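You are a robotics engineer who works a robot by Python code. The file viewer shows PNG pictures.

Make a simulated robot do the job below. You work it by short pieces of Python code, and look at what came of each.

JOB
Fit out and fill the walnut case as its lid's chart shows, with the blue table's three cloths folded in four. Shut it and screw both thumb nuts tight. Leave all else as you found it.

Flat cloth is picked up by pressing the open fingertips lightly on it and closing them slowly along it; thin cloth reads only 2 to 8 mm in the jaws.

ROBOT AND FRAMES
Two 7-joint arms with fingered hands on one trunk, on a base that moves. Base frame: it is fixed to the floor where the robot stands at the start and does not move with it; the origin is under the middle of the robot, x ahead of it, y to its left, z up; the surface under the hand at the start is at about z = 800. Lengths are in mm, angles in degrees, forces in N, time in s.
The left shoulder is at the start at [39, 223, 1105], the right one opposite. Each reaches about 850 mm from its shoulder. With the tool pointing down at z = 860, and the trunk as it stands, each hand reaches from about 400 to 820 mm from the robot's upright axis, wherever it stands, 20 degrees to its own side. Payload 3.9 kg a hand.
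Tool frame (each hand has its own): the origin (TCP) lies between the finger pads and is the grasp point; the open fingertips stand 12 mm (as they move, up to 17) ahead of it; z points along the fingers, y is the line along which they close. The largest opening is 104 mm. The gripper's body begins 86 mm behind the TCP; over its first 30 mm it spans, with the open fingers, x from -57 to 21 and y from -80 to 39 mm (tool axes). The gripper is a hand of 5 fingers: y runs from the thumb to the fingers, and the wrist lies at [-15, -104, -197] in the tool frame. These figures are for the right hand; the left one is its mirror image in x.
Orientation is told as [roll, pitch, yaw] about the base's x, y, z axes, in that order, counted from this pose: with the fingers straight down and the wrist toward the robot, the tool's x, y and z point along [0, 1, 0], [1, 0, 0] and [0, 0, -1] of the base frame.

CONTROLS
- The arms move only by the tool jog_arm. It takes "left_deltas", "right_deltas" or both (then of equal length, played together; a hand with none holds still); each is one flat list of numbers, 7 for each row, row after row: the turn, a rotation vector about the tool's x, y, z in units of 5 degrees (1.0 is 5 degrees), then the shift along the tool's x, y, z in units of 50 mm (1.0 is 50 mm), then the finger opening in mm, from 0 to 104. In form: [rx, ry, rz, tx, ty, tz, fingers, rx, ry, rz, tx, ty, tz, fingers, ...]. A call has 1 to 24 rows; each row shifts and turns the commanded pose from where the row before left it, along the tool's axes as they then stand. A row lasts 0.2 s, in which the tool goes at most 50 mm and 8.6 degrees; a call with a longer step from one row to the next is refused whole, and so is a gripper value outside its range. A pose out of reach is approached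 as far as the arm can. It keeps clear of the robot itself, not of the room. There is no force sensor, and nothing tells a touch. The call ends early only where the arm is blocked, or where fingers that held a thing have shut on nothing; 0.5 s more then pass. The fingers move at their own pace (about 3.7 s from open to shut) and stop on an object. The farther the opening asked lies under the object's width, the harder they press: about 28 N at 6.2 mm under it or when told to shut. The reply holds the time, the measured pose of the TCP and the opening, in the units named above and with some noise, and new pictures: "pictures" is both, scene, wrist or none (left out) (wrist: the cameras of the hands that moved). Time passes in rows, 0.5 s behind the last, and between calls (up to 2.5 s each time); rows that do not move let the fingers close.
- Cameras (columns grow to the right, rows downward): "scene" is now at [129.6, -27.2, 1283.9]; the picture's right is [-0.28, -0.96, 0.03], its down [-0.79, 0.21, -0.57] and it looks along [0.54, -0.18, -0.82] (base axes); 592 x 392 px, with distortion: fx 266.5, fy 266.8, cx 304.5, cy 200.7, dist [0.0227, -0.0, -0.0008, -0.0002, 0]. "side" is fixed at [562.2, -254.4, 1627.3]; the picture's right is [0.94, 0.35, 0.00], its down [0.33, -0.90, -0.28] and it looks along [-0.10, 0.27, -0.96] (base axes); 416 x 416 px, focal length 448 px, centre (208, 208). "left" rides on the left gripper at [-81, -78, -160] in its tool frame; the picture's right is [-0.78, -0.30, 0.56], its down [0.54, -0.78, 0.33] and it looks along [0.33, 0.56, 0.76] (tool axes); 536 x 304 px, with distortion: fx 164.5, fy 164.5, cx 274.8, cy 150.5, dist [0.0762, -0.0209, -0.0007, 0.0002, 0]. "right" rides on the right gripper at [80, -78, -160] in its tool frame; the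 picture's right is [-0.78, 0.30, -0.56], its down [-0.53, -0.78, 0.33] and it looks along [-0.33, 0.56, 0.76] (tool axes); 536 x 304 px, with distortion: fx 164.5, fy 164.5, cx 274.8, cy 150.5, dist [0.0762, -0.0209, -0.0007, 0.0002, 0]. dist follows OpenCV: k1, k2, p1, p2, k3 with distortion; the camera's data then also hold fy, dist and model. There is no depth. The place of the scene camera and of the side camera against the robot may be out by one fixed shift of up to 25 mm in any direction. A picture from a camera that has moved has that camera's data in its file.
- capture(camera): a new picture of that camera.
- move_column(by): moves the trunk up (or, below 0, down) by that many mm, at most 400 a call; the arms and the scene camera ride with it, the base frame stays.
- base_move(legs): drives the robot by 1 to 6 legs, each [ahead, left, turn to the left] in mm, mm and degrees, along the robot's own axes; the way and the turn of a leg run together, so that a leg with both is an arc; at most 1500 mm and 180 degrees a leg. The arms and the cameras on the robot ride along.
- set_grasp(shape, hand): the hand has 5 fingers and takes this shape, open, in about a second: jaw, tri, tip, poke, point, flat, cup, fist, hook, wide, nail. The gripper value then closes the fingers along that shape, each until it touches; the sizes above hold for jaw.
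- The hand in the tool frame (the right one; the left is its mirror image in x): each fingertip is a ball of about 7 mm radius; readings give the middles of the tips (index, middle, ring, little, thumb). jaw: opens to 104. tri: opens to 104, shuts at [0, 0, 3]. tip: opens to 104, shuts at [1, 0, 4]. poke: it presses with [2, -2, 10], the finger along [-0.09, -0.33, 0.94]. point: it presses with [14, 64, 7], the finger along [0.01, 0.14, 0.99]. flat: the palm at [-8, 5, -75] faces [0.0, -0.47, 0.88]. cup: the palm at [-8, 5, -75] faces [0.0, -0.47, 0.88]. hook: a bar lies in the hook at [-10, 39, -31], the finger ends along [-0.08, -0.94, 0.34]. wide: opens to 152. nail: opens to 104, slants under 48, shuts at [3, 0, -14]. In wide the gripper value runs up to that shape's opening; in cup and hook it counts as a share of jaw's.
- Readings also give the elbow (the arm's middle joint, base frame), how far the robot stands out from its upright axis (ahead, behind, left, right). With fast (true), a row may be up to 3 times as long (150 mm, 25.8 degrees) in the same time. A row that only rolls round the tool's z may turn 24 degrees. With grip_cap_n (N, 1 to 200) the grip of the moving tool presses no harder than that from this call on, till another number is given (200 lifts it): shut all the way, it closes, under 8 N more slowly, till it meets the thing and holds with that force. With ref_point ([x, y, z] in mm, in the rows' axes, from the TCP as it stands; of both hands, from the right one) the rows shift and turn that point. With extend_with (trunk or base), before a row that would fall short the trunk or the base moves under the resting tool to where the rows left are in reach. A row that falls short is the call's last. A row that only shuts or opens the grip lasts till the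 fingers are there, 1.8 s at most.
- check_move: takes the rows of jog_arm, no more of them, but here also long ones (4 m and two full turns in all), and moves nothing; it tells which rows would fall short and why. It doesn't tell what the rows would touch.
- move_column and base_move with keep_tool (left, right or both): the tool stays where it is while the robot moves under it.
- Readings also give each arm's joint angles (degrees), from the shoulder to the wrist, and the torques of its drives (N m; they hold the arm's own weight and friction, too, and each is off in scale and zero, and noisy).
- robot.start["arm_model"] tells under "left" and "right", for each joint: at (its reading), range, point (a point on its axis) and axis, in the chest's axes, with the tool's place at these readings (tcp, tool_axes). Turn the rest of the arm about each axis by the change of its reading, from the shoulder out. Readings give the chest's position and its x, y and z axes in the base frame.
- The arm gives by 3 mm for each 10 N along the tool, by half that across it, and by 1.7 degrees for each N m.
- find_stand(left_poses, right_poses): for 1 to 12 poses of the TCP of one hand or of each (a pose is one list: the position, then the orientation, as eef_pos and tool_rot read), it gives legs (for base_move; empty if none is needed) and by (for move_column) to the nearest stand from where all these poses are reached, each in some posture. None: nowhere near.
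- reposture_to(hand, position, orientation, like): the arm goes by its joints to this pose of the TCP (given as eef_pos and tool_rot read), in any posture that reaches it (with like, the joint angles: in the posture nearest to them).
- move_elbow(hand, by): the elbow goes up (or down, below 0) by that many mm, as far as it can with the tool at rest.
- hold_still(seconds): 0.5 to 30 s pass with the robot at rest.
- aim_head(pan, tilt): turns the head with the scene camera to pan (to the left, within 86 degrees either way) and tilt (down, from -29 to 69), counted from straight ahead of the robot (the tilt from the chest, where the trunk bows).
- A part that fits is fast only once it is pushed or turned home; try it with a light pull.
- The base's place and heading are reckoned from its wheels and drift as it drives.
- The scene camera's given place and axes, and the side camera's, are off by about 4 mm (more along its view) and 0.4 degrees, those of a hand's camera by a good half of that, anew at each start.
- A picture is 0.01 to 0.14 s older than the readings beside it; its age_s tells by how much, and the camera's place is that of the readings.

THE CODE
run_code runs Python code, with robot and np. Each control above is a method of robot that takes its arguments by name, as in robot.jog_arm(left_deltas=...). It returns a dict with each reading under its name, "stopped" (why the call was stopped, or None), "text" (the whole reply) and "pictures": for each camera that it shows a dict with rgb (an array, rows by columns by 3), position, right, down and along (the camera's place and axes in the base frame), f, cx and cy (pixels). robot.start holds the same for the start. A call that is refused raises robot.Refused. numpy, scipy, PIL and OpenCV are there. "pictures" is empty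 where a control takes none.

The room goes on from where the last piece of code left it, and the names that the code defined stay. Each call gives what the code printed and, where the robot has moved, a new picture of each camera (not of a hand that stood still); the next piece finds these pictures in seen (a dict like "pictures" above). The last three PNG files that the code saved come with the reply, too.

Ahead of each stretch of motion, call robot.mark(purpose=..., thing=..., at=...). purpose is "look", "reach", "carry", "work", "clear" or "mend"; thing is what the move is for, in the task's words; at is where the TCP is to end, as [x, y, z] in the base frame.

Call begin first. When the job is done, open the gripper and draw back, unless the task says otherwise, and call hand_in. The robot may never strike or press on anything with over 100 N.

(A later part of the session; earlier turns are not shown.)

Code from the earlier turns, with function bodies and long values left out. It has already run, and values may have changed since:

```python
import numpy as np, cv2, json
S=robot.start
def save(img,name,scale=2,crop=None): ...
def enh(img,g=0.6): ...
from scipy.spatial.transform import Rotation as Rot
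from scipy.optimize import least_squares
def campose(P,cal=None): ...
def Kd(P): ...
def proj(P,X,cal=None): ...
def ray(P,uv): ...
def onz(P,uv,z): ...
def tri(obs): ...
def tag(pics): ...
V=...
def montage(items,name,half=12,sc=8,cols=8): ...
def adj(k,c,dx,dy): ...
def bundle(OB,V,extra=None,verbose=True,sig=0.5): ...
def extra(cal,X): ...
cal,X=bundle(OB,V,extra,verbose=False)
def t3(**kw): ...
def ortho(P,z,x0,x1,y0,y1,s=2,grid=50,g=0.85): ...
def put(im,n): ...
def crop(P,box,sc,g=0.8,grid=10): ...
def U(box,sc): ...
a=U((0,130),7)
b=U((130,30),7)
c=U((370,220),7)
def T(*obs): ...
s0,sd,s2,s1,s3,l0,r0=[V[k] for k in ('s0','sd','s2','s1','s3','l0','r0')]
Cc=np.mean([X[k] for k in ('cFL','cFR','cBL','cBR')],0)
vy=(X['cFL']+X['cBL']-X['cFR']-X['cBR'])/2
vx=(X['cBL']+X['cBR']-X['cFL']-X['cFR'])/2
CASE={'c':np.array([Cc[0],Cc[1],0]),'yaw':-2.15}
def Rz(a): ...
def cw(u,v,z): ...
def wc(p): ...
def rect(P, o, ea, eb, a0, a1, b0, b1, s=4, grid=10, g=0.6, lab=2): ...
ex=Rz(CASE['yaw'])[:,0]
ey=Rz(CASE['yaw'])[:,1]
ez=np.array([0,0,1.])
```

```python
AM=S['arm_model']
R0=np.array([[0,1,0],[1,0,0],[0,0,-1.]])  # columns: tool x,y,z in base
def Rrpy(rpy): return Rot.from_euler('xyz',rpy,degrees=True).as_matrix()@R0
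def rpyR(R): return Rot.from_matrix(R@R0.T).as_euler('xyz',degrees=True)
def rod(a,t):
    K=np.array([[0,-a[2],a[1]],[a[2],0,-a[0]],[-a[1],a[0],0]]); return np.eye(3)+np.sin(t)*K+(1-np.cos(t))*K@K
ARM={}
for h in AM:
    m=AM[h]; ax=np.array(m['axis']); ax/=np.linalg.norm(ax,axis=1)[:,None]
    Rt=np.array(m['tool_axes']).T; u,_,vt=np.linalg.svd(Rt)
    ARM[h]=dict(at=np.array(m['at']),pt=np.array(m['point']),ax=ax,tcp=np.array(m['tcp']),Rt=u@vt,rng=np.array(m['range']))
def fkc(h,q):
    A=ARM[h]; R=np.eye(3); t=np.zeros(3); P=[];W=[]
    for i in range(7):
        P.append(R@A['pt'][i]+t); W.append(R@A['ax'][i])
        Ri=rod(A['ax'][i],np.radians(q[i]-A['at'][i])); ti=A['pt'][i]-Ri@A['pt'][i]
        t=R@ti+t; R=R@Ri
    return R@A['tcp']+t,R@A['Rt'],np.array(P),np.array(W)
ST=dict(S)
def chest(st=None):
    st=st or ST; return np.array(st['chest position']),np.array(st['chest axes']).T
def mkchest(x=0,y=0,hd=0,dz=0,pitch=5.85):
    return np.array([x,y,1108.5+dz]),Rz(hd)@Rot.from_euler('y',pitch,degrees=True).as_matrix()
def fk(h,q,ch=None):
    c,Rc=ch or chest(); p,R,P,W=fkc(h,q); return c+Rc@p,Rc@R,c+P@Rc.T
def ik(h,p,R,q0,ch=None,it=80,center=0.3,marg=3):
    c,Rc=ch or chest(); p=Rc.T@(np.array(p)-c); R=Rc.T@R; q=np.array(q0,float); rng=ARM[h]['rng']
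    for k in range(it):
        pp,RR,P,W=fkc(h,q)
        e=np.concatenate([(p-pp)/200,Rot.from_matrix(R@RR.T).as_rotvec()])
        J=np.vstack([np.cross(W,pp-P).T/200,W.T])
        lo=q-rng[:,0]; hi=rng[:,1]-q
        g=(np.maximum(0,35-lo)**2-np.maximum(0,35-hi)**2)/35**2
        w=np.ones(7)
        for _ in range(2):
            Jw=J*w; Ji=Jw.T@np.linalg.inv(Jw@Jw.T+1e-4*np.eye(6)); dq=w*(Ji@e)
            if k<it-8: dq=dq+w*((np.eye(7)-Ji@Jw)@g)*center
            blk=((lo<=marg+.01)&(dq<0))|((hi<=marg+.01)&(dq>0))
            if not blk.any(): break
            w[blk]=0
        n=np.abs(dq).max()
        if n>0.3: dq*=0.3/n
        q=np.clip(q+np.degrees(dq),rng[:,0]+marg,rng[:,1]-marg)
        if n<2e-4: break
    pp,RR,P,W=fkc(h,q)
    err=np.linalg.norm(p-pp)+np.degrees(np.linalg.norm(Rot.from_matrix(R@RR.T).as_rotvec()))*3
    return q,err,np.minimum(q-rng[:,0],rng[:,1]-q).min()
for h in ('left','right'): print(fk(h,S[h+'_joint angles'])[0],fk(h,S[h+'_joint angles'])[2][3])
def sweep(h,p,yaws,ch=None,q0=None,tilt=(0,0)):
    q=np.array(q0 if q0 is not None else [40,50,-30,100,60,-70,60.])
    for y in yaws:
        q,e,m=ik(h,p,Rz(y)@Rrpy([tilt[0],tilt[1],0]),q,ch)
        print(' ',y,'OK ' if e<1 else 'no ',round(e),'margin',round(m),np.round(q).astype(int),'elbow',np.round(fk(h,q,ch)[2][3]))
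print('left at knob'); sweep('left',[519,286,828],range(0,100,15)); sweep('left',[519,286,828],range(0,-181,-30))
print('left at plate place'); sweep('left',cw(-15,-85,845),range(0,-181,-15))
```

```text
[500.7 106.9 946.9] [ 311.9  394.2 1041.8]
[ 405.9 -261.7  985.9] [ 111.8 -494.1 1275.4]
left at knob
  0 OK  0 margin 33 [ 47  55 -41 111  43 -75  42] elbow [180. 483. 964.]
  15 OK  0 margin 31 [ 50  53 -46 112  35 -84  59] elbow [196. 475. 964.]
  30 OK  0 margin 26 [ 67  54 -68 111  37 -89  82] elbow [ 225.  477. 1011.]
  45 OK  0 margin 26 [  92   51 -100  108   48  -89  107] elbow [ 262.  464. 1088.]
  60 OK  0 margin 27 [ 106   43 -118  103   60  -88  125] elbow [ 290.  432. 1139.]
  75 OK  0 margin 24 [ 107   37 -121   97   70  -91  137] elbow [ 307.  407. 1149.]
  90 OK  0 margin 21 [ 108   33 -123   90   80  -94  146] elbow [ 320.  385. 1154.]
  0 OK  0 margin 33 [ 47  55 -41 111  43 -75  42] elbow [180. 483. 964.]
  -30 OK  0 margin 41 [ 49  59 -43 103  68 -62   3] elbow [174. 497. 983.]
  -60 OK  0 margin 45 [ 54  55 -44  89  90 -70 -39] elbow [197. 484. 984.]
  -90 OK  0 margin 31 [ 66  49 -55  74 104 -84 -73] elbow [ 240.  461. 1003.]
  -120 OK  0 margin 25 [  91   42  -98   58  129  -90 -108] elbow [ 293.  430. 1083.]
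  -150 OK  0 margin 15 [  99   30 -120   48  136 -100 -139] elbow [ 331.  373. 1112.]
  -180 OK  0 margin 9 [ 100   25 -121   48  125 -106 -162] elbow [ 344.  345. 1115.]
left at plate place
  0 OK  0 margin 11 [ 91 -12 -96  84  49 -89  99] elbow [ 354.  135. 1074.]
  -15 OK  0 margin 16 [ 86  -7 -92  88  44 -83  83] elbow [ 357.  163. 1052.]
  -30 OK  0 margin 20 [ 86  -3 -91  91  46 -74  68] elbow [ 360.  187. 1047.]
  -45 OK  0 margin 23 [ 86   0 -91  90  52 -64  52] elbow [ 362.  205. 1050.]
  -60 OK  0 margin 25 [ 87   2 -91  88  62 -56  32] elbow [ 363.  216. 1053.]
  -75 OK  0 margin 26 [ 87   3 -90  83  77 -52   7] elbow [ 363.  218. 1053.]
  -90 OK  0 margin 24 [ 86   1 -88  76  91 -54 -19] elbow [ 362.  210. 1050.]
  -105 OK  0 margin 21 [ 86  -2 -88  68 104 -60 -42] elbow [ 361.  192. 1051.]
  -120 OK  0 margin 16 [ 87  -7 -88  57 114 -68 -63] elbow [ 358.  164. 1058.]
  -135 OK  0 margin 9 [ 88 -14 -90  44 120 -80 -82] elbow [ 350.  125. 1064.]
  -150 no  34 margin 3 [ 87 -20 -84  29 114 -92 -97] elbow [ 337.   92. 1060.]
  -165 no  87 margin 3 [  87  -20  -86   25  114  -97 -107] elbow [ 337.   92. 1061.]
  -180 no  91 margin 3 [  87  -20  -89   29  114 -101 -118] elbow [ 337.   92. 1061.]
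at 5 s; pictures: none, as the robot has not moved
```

```python
from scipy.spatial.transform import Slerp
CMD={h:[np.array(S[h+'_eef_pos'],float),Rrpy(S[h+'_tool_rot']),104.] for h in ('left','right')}
LOG=[]
def upd(r):
    global ST
    ST={**ST,**{k:v for k,v in r.items() if k!='pictures'}}
    if r.get('pictures'): tag(r['pictures'])
    if r.get('stopped'): print('STOPPED:',r['stopped'])
    return r
def pose(h): return np.array(ST[h+'_eef_pos'],float),Rrpy(ST[h+'_tool_rot'])
def show(hs=('left','right'),tips=False):
    if isinstance(hs,str): hs=[hs]
    for h in hs:
        print(h,'t',ST['t'],ST[h+'_eef_pos'],ST[h+'_tool_rot'],'gap',ST[h+'_finger_gap'],'| cmd',CMD[h][0],rpyR(CMD[h][1]),CMD[h][2],'| q',ST[h+'_joint angles'],'elbow',ST[h+'_elbow'])
        if tips: print('   tips',ST[h+'_fingertips'],'torques',ST[h+'_joint torques'])
def sync(h): CMD[h][0],CMD[h][1]=pose(h)
def Y(yaw,roll=0,pitch=0): return Rz(yaw)@Rrpy([roll,pitch,0])
def W(p=None,R=None,g=None,v=40,w=8.0,n=None,stop=False): return dict(p=p,R=R,g=g,v=v,w=w,n=n,stop=stop)
def plan(h,wps,start=None,smooth=True):
    """waypoints -> list of (p,R,g), one for each row; v mm/row, w deg/row; corners are rounded"""
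    p,R,g=start or CMD[h]; p=np.array(p,float); out=[]; seg=[]
    def flush(seg,p0,R0_,g0):
        Ts=np.cumsum([0]+[s[3] for s in seg]); Ps=np.array([p0]+[s[0] for s in seg]); Gs=np.array([g0]+[s[2] for s in seg])
        sl=Slerp(Ts,Rot.from_matrix([R0_]+[s[1] for s in seg]))
        sm=0.75 if smooth else 0
        N=max(1,int(np.ceil(Ts[-1]+2*sm-1e-6))); k=(Ts[-1]+2*sm)/N; res=[]
        for i in range(1,N+1):
            tt=np.clip(i*k-sm+np.linspace(-sm,sm,7),0,Ts[-1])
            pp=np.array([np.interp(tt,Ts,Ps[:,j]).mean() for j in range(3)])
            res.append((pp,sl(tt).mean().as_matrix(),float(np.interp(tt,Ts,Gs).mean())))
        return res
    p0,R0_,g0=p,R,g
    for i,w in enumerate(wps):
        p1=p if w['p'] is None else np.array(w['p'],float); R1=R if w['R'] is None else w['R']; g1=g if w['g'] is None else w['g']
        d=np.linalg.norm(p1-p); a=np.degrees(np.linalg.norm(Rot.from_matrix(R.T@R1).as_rotvec()))
        t=max(d/w['v'],a/w['w'],abs(g1-g)/5.5 if w['n'] is None else 0,w['n'] or 0,0.05)
        seg.append((p1,R1,g1,t)); p,R,g=p1,R1,g1
        if w['stop'] or i==len(wps)-1:
            out+=flush(seg,p0,R0_,g0); seg=[]; p0,R0_,g0=p,R,g
    return out
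def rows(start,tr):
    p,R=start[0],start[1]; o=[]
    for p1,R1,g in tr:
        o.append(list(np.degrees(Rot.from_matrix(R.T@R1).as_rotvec())/5)+list(R.T@(p1-p)/50)+[float(max(0,g))]); p,R=p1,R1
    return o
def play(trs,pictures='none',**kw):
    n=max(len(t) for t in trs.values())
    trs={h:list(t)+[t[-1]]*(n-len(t)) for h,t in trs.items()}
    nc=int(np.ceil(n/24)); k=int(np.ceil(n/nc)); r=None
    for i in range(0,n,k):
        a={h+'_deltas':[float(x) for row in rows(CMD[h],t[i:i+k]) for x in row] for h,t in trs.items()}
        r=upd(robot.jog_arm(**a,pictures=pictures if i+k>=n else 'none',**kw)); LOG.append(r['text'])
        for h,t in trs.items(): CMD[h]=list(t[i:i+k][-1])
        if r['stopped']:
            print(r['text'][:600])
            for h in trs: sync(h)
            break
    return r
def go(h,wps,pictures='none',**kw): return play({h:plan(h,wps)},pictures,**kw)
def chk(h,wps=None,tr=None,start=None):
    tr=tr or plan(h,wps,start); 
    if len(tr)>24:
        idx=np.unique(np.round(np.linspace(0,len(tr)-1,24)).astype(int)); tr=[tr[i] for i in idx]
    r=robot.check_move(**{h+'_deltas':[float(x) for row in rows(CMD[h],tr) for x in row]}); return r['text']
def grip(h,g,n=1,**kw):
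    return play({h:[(CMD[h][0],CMD[h][1],g)]*n},**kw)
def cap(cam):
    r=robot.capture(camera=cam); tag(r['pictures']); return r['pictures'][cam]
def shape(h,s):
    r=upd(robot.set_grasp(shape=s,hand=h)); CMD[h][2]=152. if s=='wide' else 104.; return r
wp=[W([440,150,935],Y(-60),60),W([419.5,158.5,905],Y(-90),36)]
print(len(plan('left',wp)),chk('left',wp))
robot.mark(purpose="reach",thing="divider",at=[419.5,158.5,859])
upd(robot.aim_head(pan=0,tilt=50))
shape('left','tri'); show('left',True)
```

```text
14 every row is in reach
left fingertips at the last pose, as now bent (base frame): [[412.0, 101.0, 903.0], [429.0, 100.0, 902.0], [446.0, 99.0, 906.0], [461.0, 102.0, 925.0], [418.0, 218.0, 904.0]]
left t 7.8 [501.7, 106.3, 946.0] [0.2, 0.1, 0.0] gap 102.1 | cmd [501.6 106.3 946.1] [0.1 0.  0. ] 104.0 | q [81.0, 34.6, -64.8, 114.8, 49.3, -98.5, 67.5] elbow [312.0, 394.0, 1042.0]
   tips [[-7.9, 57.2, 3.2], [9.3, 58.5, 3.4], [24.4, -7.1, -53.0], [36.1, -8.8, -56.7], [-0.4, -60.5, 1.5]] torques [14.6, 1.2, 6.07, 1.04, -0.64, 0.29, -0.02]
at 8 s; pictures: scene, side
```

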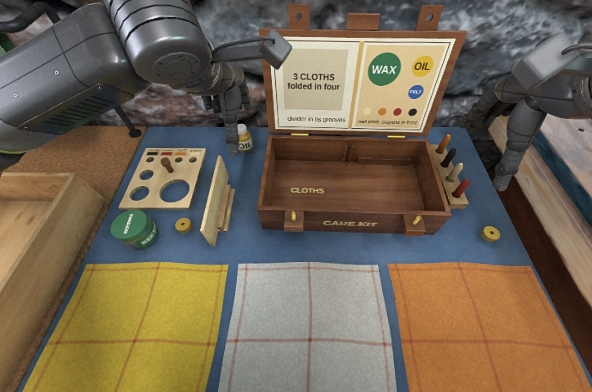

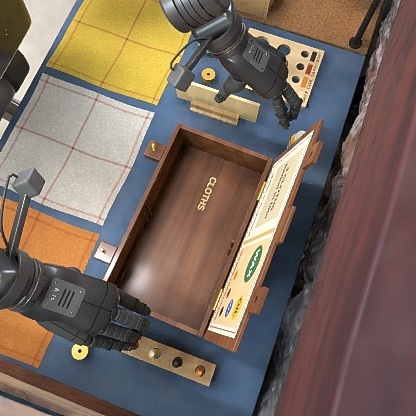

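```python
V['s4']=cap('scene')
go('left',wp); show('left',True)
V['l1']=cap('left'); V['s5']=cap('scene'); V['sd1']=cap('side')
def over(P,polys,box=None,sc=4,pts=None,g=0.8):
    H,Wd=P['rgb'].shape[:2]; box=box or (0,0,Wd,H)
    im=crop(P,box,sc,g,grid=20 if sc<6 else 10)
    for pl in polys:
        pl=np.array(pl,float); q=np.concatenate([np.linspace(pl[i],pl[i+1],8) for i in range(len(pl)-1)])
        uv=(proj(P,q)-np.array(box[:2]))*sc-0.5
        cv2.polylines(im,[np.round(uv*16).astype(np.int32)],False,(0,255,0),1,cv2.LINE_AA,4)
    for p in (pts if pts is not None else []):
        uv=(proj(P,p)[0]-np.array(box[:2]))*sc-0.5
        cv2.drawMarker(im,tuple(np.round(uv).astype(int).tolist()),(255,0,255),cv2.MARKER_CROSS,12,1)
    return im
def boxw(c,R,h):
    c=np.array(c,float); P=lambda a,b,d:c+R@(np.array([a,b,d])*np.array(h))
    L=[[P(-1,-1,z),P(1,-1,z),P(1,1,z),P(-1,1,z),P(-1,-1,z)] for z in (-1,1)]
    return L+[[P(a,b,-1),P(a,b,1)] for a in (-1,1) for b in (-1,1)]
def circ(c,r,R=np.eye(3)): return [np.array(c)+R@np.array([r*np.cos(t),r*np.sin(t),0]) for t in np.linspace(0,2*np.pi,25)]
def tipsw(h): p,R=pose(h); return p+np.array(ST[h+'_fingertips'])@R.T
def casew():
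    return [[cw(a*92,b*165,874.5) for a,b in ((-1,-1),(1,-1),(1,1),(-1,1),(-1,-1))],[cw(a*85,b*157.5,874.5) for a,b in ((-1,-1),(1,-1),(1,1),(-1,1),(-1,-1))]]
put(over(V['l1'],boxw([419.7,158.7,838.7],np.eye(3),[83.5,3,32.5])+casew(),sc=3,pts=tipsw('left')),'a.png')
```

```text
left t 11.9 [418.8, 158.8, 906.2] [0.2, 0.0, -89.9] gap 34.4 | cmd [419.5 158.5 905. ] [  0.   0. -90.] 36.0 | q [69.1, 53.1, -55.6, 109.9, 101.9, -77.5, -38.6] elbow [232.0, 475.0, 1021.0]
   tips [[-9.6, 25.9, 3.4], [9.5, 25.5, 4.0], [25.1, -7.1, -56.1], [36.4, -8.0, -62.0], [0.4, -26.6, 3.0]] torques [12.69, 3.69, 6.33, 1.58, 0.52, 0.58, 0.08]
at 12 s; pictures: scene, left, side, a.png
```

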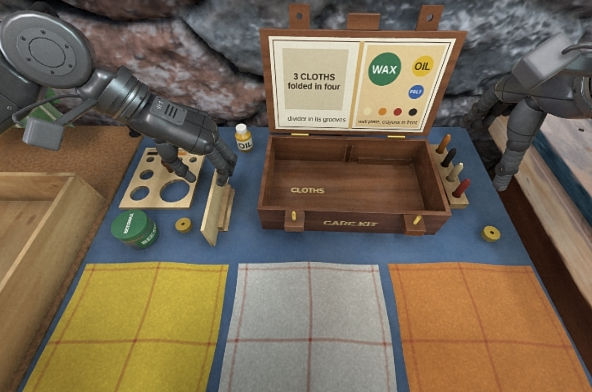

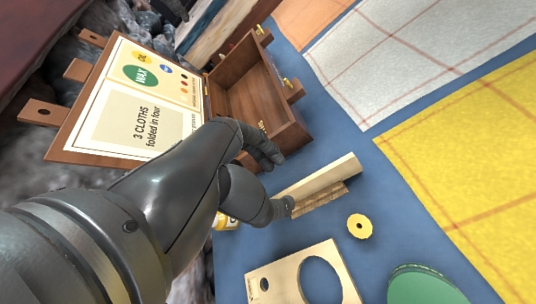

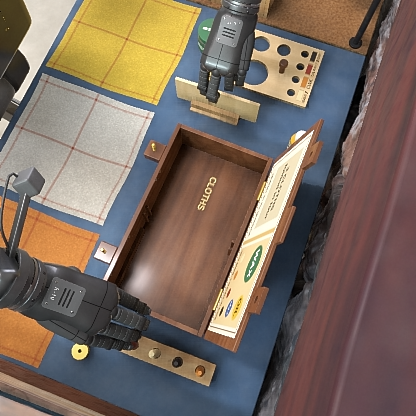

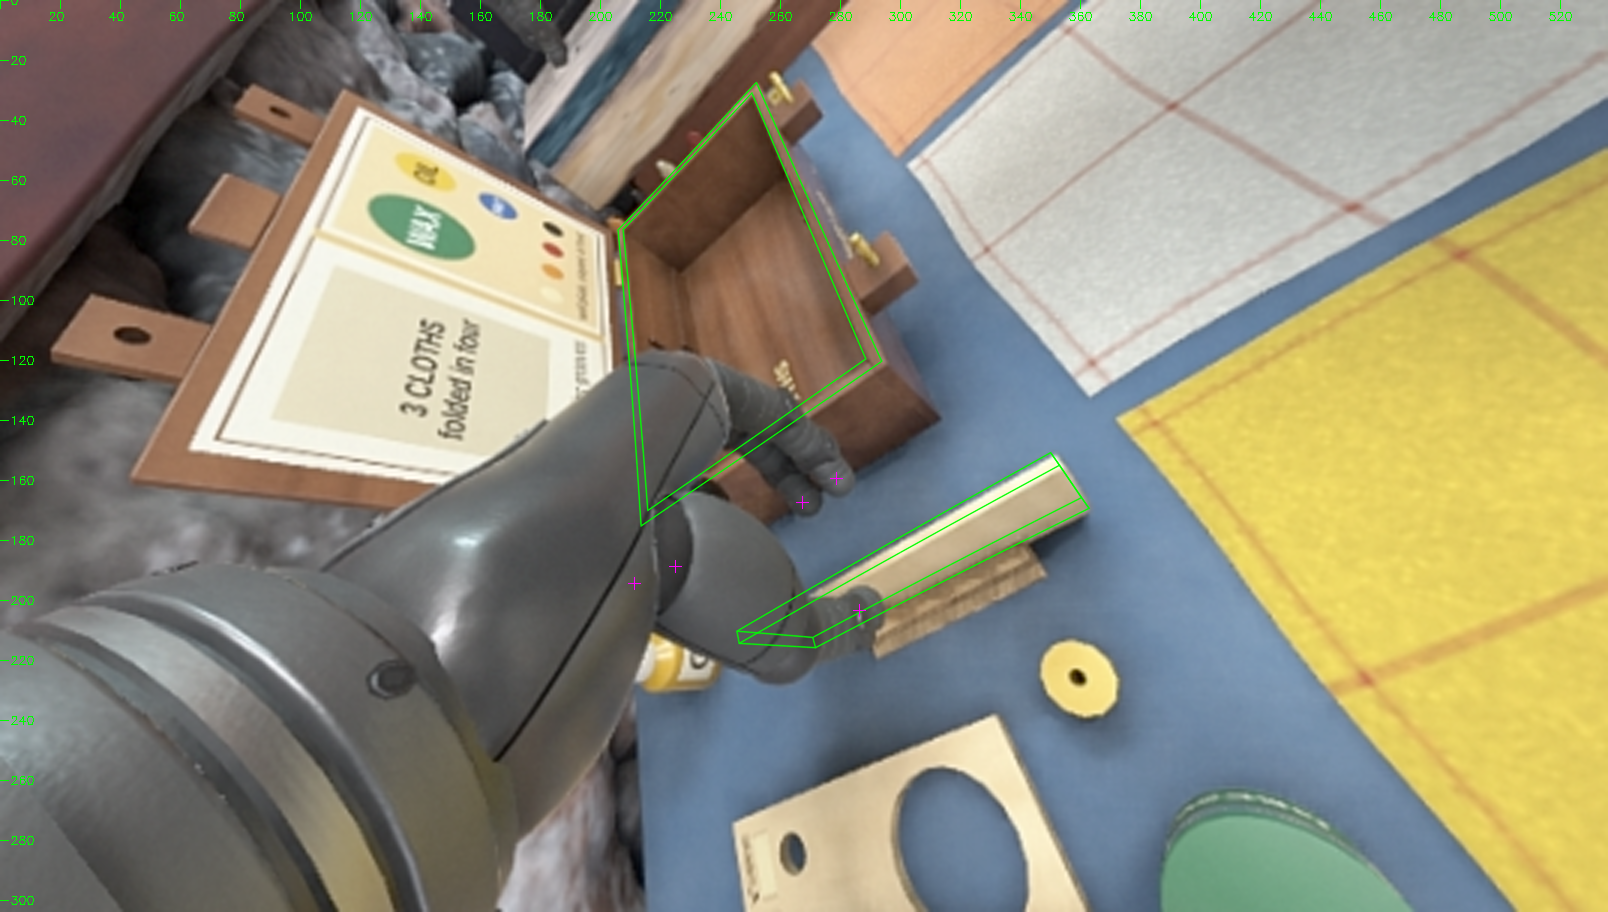

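```python
go('left',[W([420.2,158.4,855],Y(-90),22,v=18)])
grip('left',0,1,grip_cap_n=20); show('left',True)
V['l2']=cap('left'); V['sd2']=cap('side'); V['s6']=cap('scene')
D0=boxw([419.7,158.7,838.7],np.eye(3),[83.5,3,32.5])
put(over(V['l2'],D0,(200,80,440,260),6,pts=tipsw('left')),'a.png')
put(over(V['sd2'],D0,(165,55,275,135),10,pts=tipsw('left')),'b.png')
put(over(V['s6'],D0,(180,140,270,255),10,pts=tipsw('left')),'c.png')
```

```text
left t 14.6 [419.4, 158.9, 855.4] [0.1, 0.0, -89.9] gap 0.0 | cmd [420.2 158.4 855. ] [  0.   0. -90.] 0 | q [64.2, 53.4, -58.7, 108.9, 98.5, -72.2, -42.6] elbow [222.0, 476.0, 1005.0]
   tips [[-8.2, 7.6, 5.6], [7.5, 8.3, 3.7], [25.7, -7.7, -57.6], [35.5, -8.1, -64.9], [-0.1, -7.0, 2.9]] torques [12.02, 4.31, 6.37, 2.1, 0.49, 0.69, 0.01]
at 15 s; pictures: scene, left, side, a.png, b.png, c.png
```

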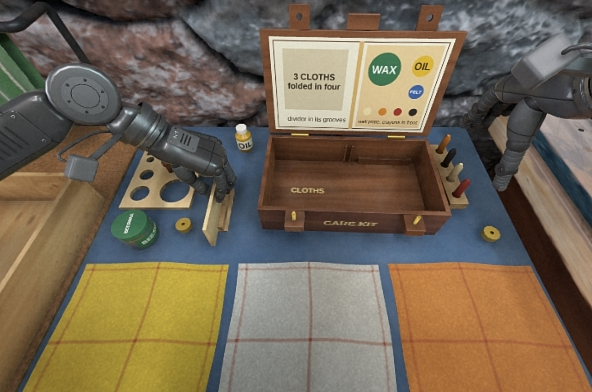

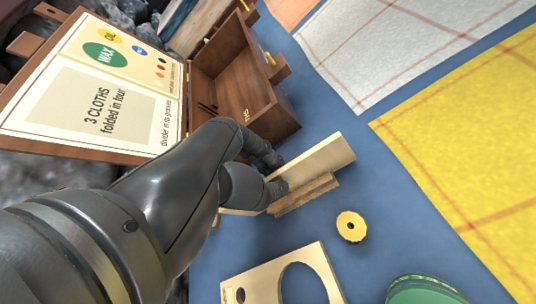

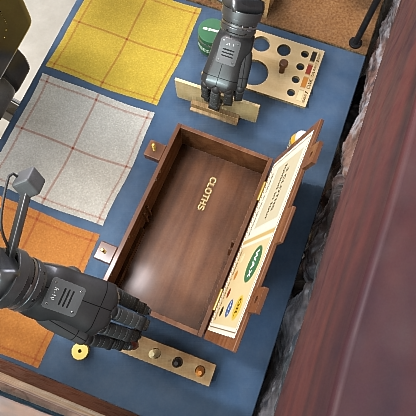

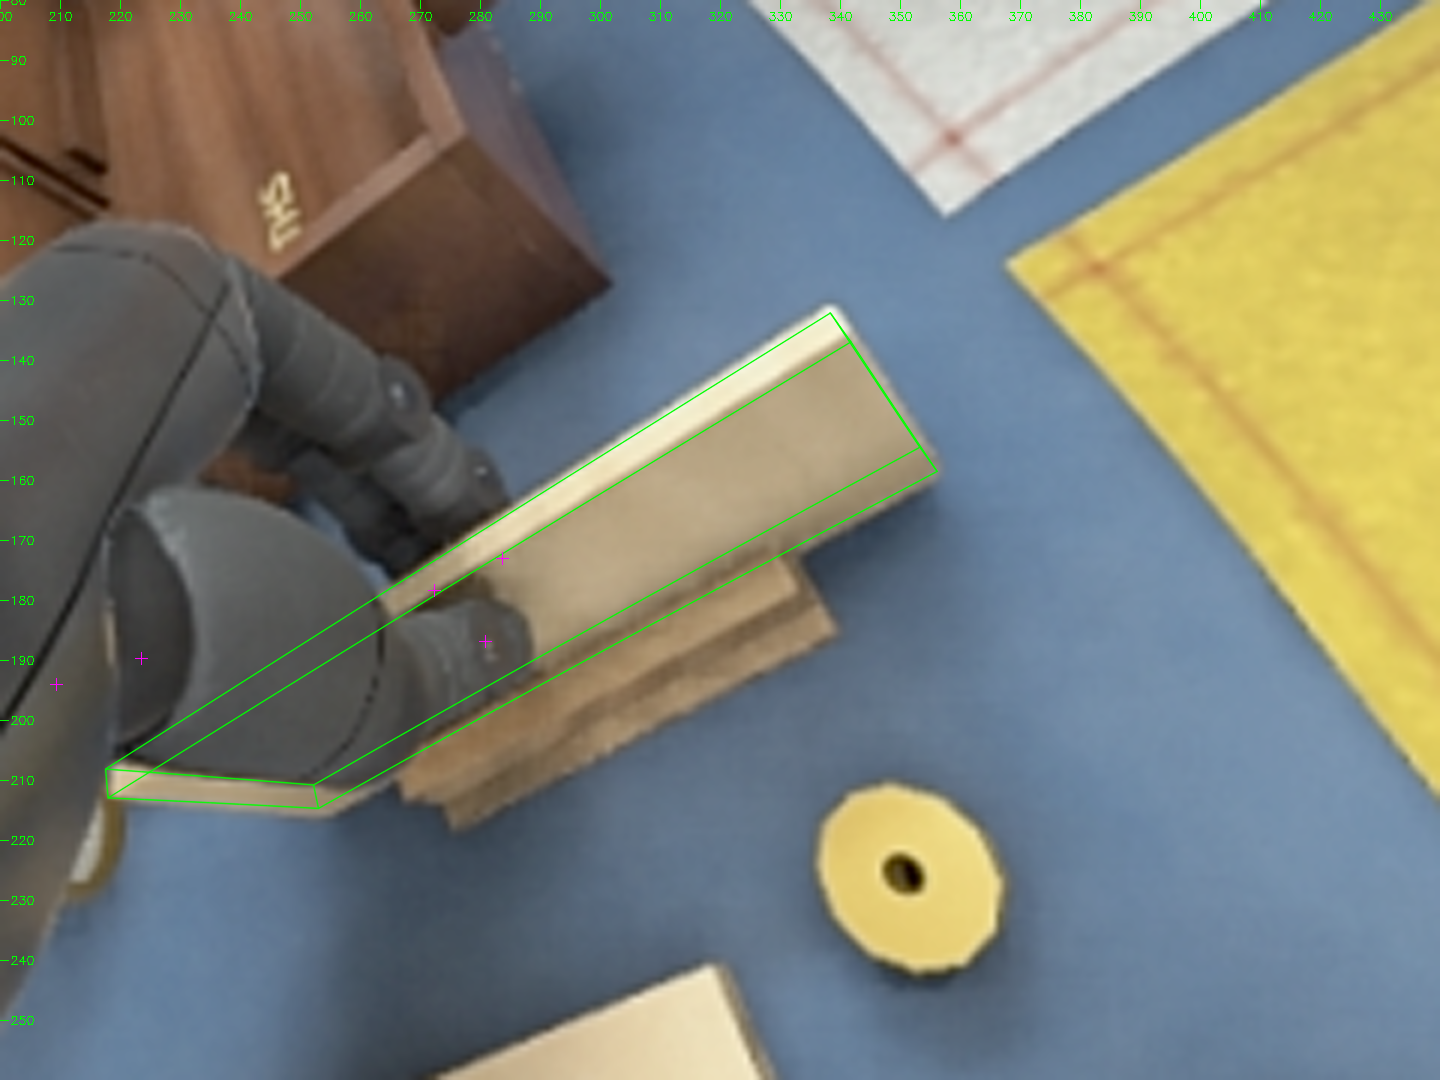

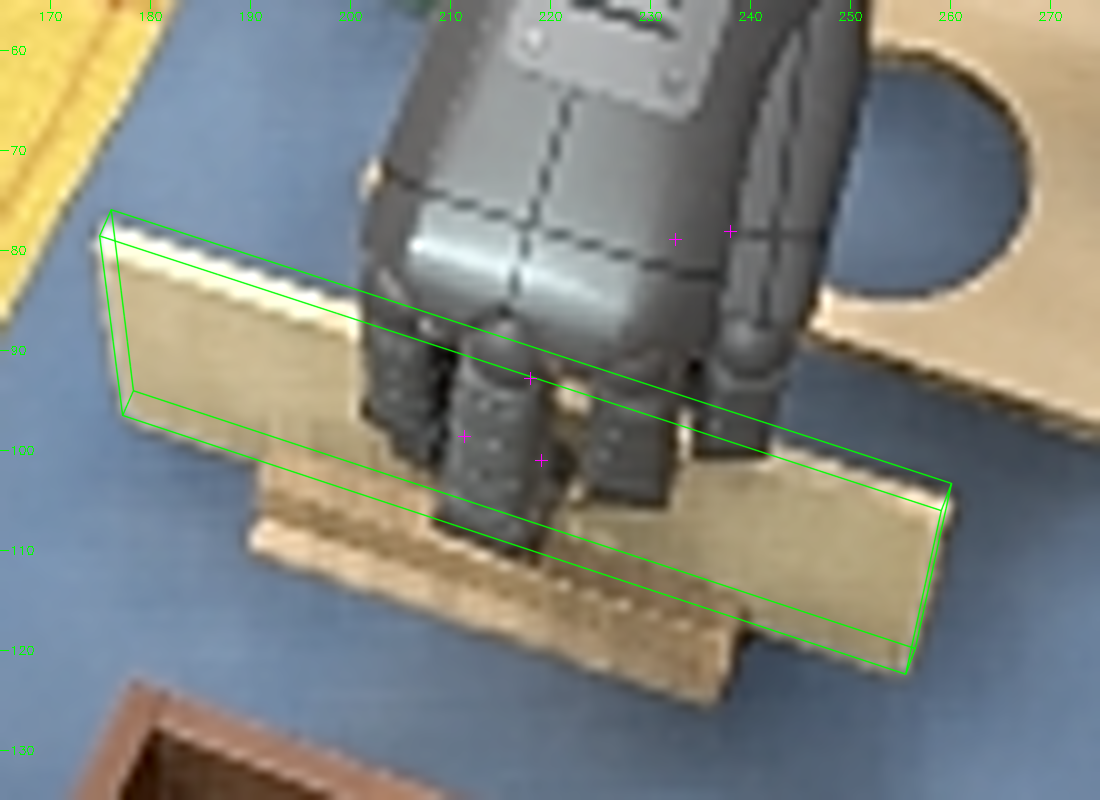

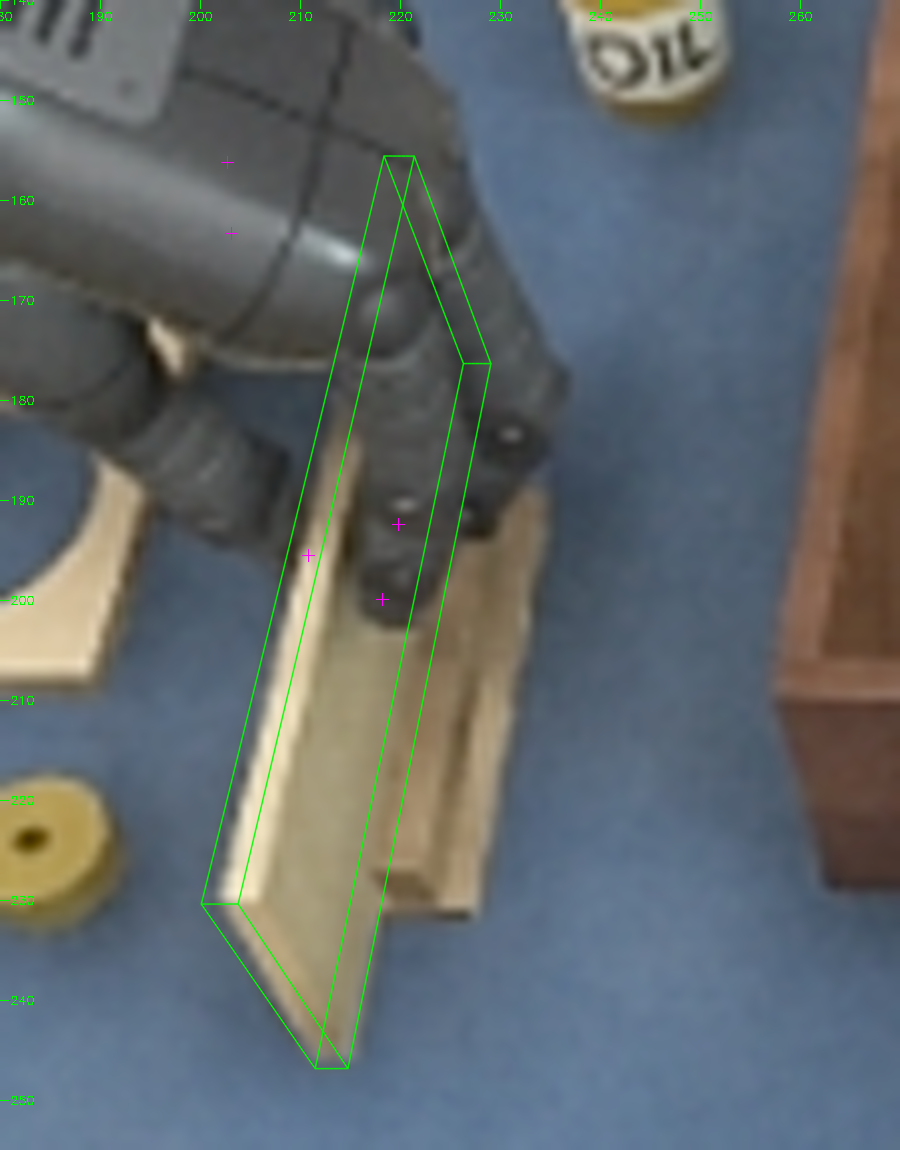

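```python
robot.mark(purpose="carry",thing="divider",at=cw(0,-5,855).tolist())
go('left',[W([420.2,158.4,875],v=10),W([420.2,158.4,945],v=25)]); show('left',True)
V['l3']=cap('left'); V['sd3']=cap('side'); V['s7']=cap('scene')
p,R=pose('left')
D0=boxw([419.7,158.7,838.7+p[2]-855.4],np.eye(3),[83.5,3,32.5])
put(over(V['l3'],D0,(200,80,440,260),6,pts=tipsw('left')),'a.png')
put(over(V['sd3'],D0,(155,25,285,135),10,pts=tipsw('left')),'b.png')
put(over(V['s7'],D0,(160,110,270,235),10,pts=tipsw('left')),'c.png')
```

```text
left t 16.5 [419.7, 159.1, 946.4] [0.1, 0.0, -89.8] gap 0.2 | cmd [420.2 158.4 945. ] [  0.   0. -90.] 0.0 | q [73.7, 52.2, -53.8, 109.2, 104.9, -81.5, -35.8] elbow [241.1, 472.0, 1036.0]
   tips [[-9.5, 8.5, 3.9], [11.3, 8.2, 3.4], [24.3, -3.2, -66.2], [37.1, -5.1, -71.2], [-0.1, -7.0, 2.9]] torques [13.23, 2.48, 6.45, 0.67, 0.55, 0.63, 0.06]
at 17 s; pictures: scene, left, side, a.png, b.png, c.png
```

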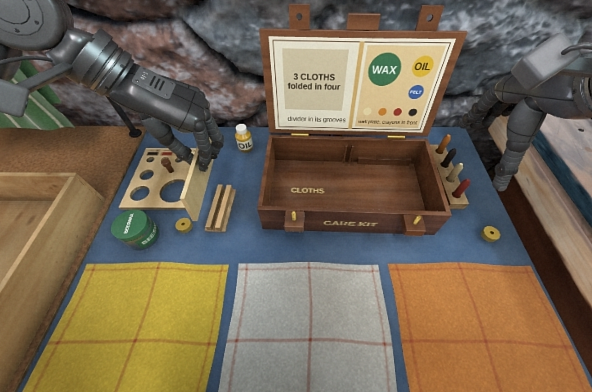

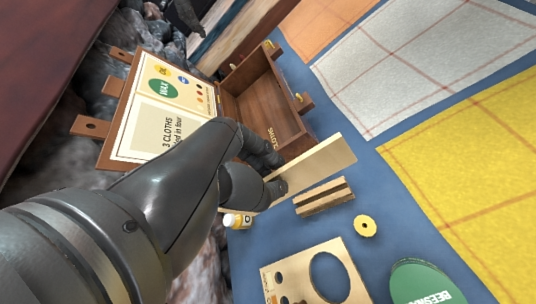

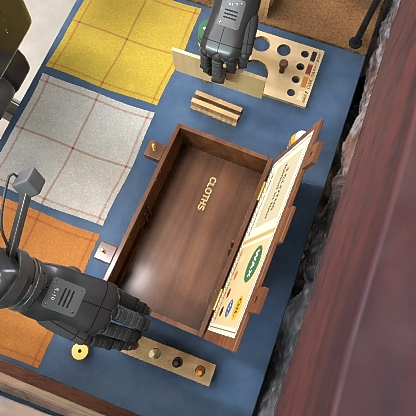

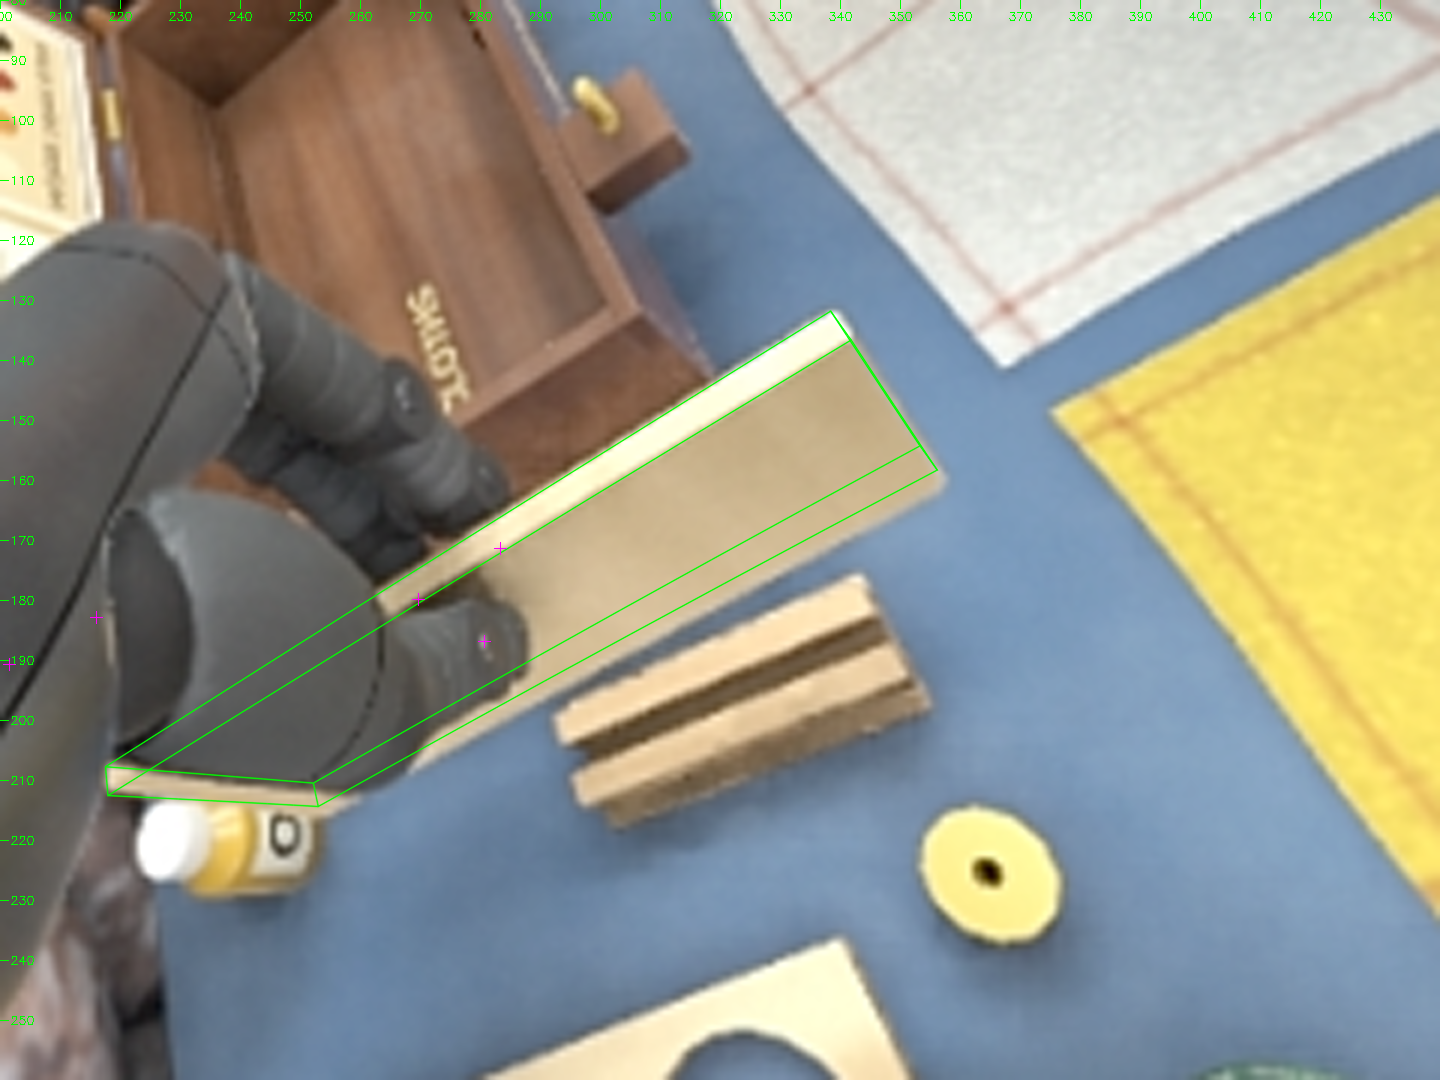

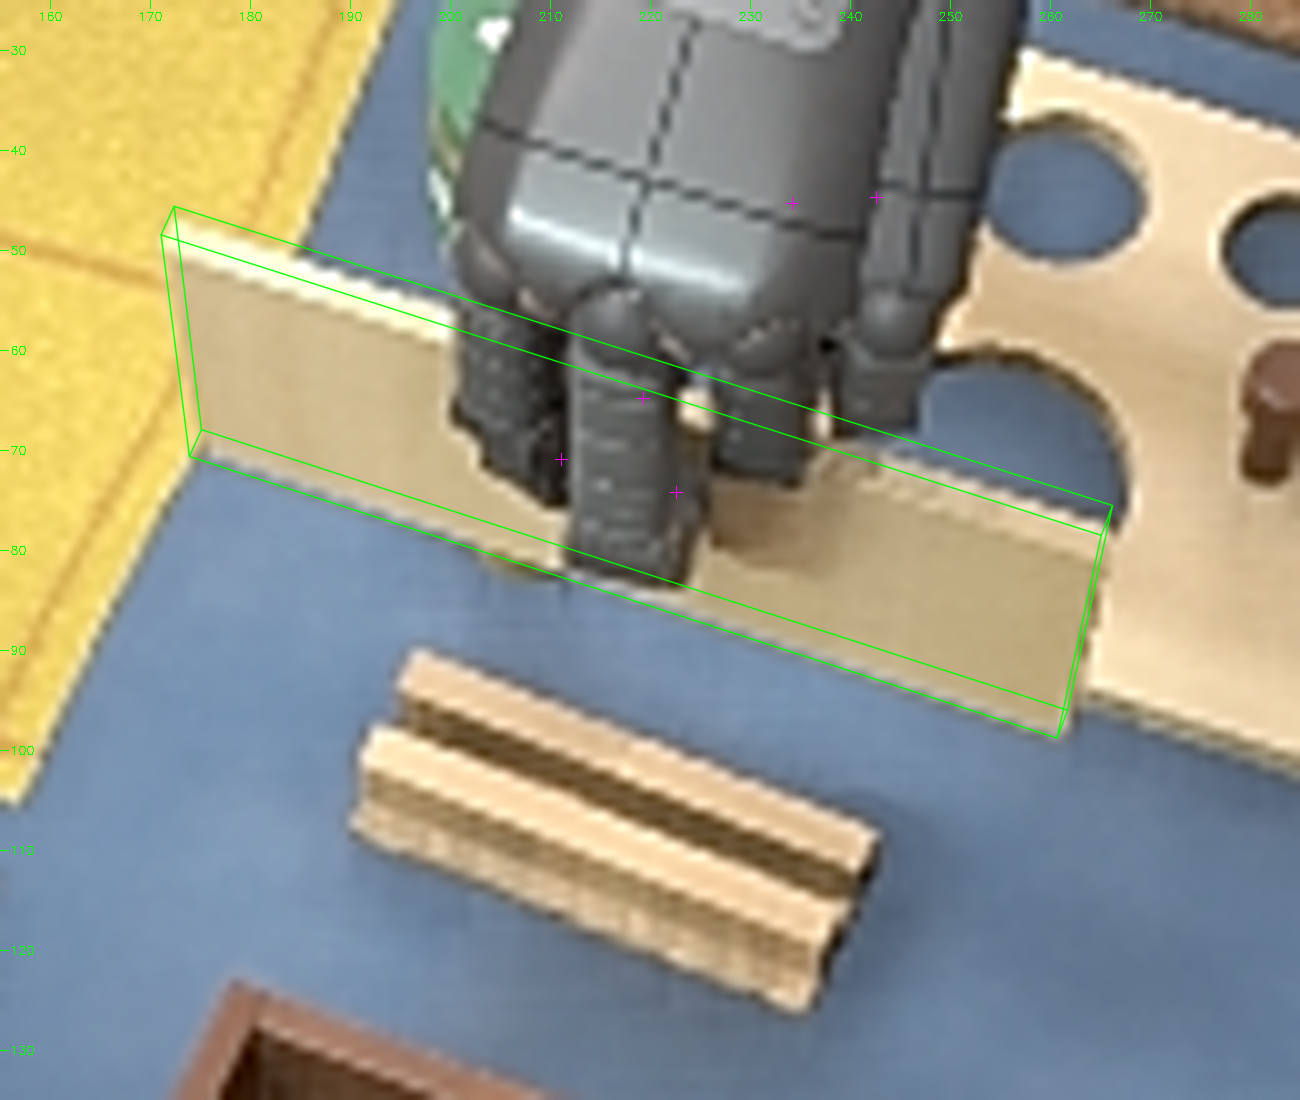

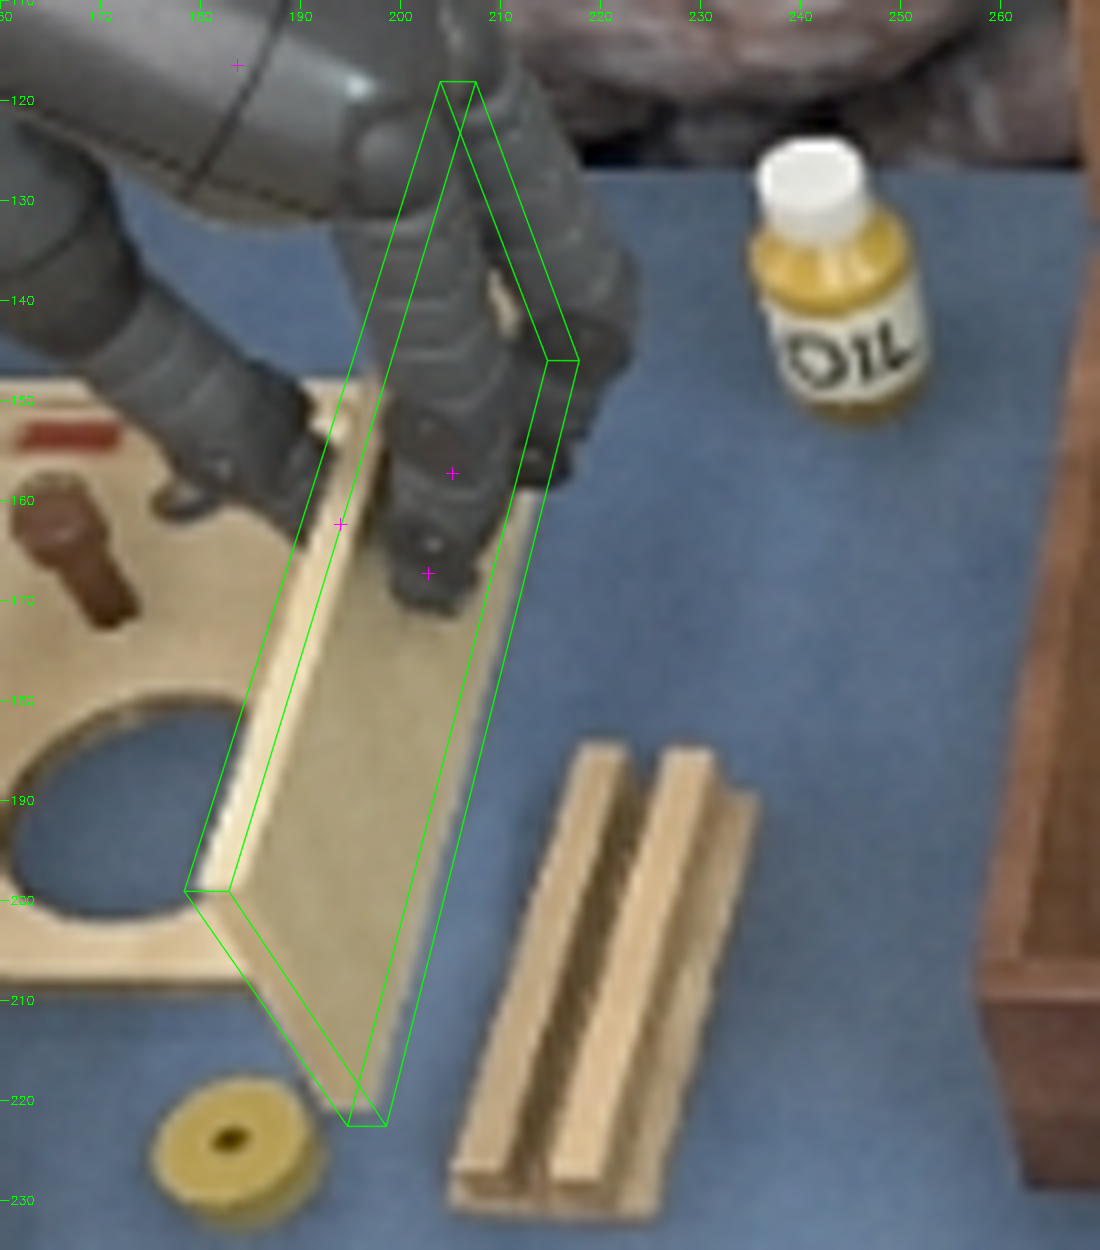

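```python
def fitbox(obs,c,R,h,hsig=(1,.5,1),verbose=True):
    # obs: (P,uv,signs)
    def f(x):
        Rr=Rot.from_rotvec(np.radians(x[3:6])).as_matrix()@R; hh=np.array(h)+x[6:9]
        return np.concatenate([(proj(P,c+x[:3]+Rr@(np.array(s)*hh))[0]-uv)/0.4 for P,uv,s in obs]+[x[6:9]/np.array(hsig)])
    s=least_squares(f,np.zeros(9),loss='soft_l1',f_scale=1.5); x=s.x
    if verbose: print('centre',c+x[:3],'rot',np.round(x[3:6],2).tolist(),'half',np.array(h)+x[6:9],'res px',np.round(s.fun[:-3]*.4,1))
    return c+x[:3],Rot.from_rotvec(np.radians(x[3:6])).as_matrix()@R,np.array(h)+x[6:9]
a=U((200,80),6); b=U((155,25),10); c=U((160,110),10)
obs=[(V['l3'],a(835,311),(-1,-1,1)),(V['l3'],a(851,341),(-1,1,1)),(V['l3'],a(946,483),(-1,1,-1)),(V['l3'],a(108,795),(1,1,1)),
(V['sd3'],b(178,218),(-1,1,1)),(V['sd3'],b(166,246),(-1,-1,1)),(V['sd3'],b(190,450),(-1,-1,-1)),(V['sd3'],b(1112,520),(1,1,1)),(V['sd3'],b(1100,549),(1,-1,1)),(V['sd3'],b(1060,733),(1,-1,-1)),
(V['s7'],c(198,888),(-1,1,1)),(V['s7'],c(242,888),(-1,-1,1)),(V['s7'],c(335,1110),(-1,1,-1)),(V['s7'],c(372,1110),(-1,-1,-1))]
dc,dR,dh=fitbox(obs,np.array([419.7,158.7,929.7]),np.eye(3),[83.5,3,32.5])
p,R=pose('left'); HOLD=(R.T@(dc-p),R.T@dR); print(HOLD[0])
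# predicted places of the landmarks in the new views
it=[]
for k in ('cFL','cFR','cBR','gBL','gBR','gC','oBL','yBR','nutL','lidTL','lidTR','plFR','plBL','plFL','oil','holeR','oBR','nutR','yC','cBL'):
    for cn in ('l1','l3','s4'):
        uv=proj(V[cn],X[k])[0]; H_,W_=V[cn]['rgb'].shape[:2]
        if 3<uv[0]<W_-3 and 3<uv[1]<H_-3: it.append((k+' '+cn,V[cn],uv))
montage(it,'a.png',half=8,sc=12)
```

```text
centre [420.4 159.2 929. ] rot [2.81, 0.0, -0.17] half [83.7  3.2 31.8] res px [-1.4  0.2 -0.5  0.1 -0.7 -0.3  0.3 -0.6 -0.2 -0.4 -0.4 -0.   0.6 -0.2  0.2 -0.4  0.1  0.   0.4 -0.1 -0.5  0.5 -0.1  0.7 -0.4  1.3  0.1  1.4]
[ 0.6 -0.1 17.4]
at 17 s; pictures: a.png
```

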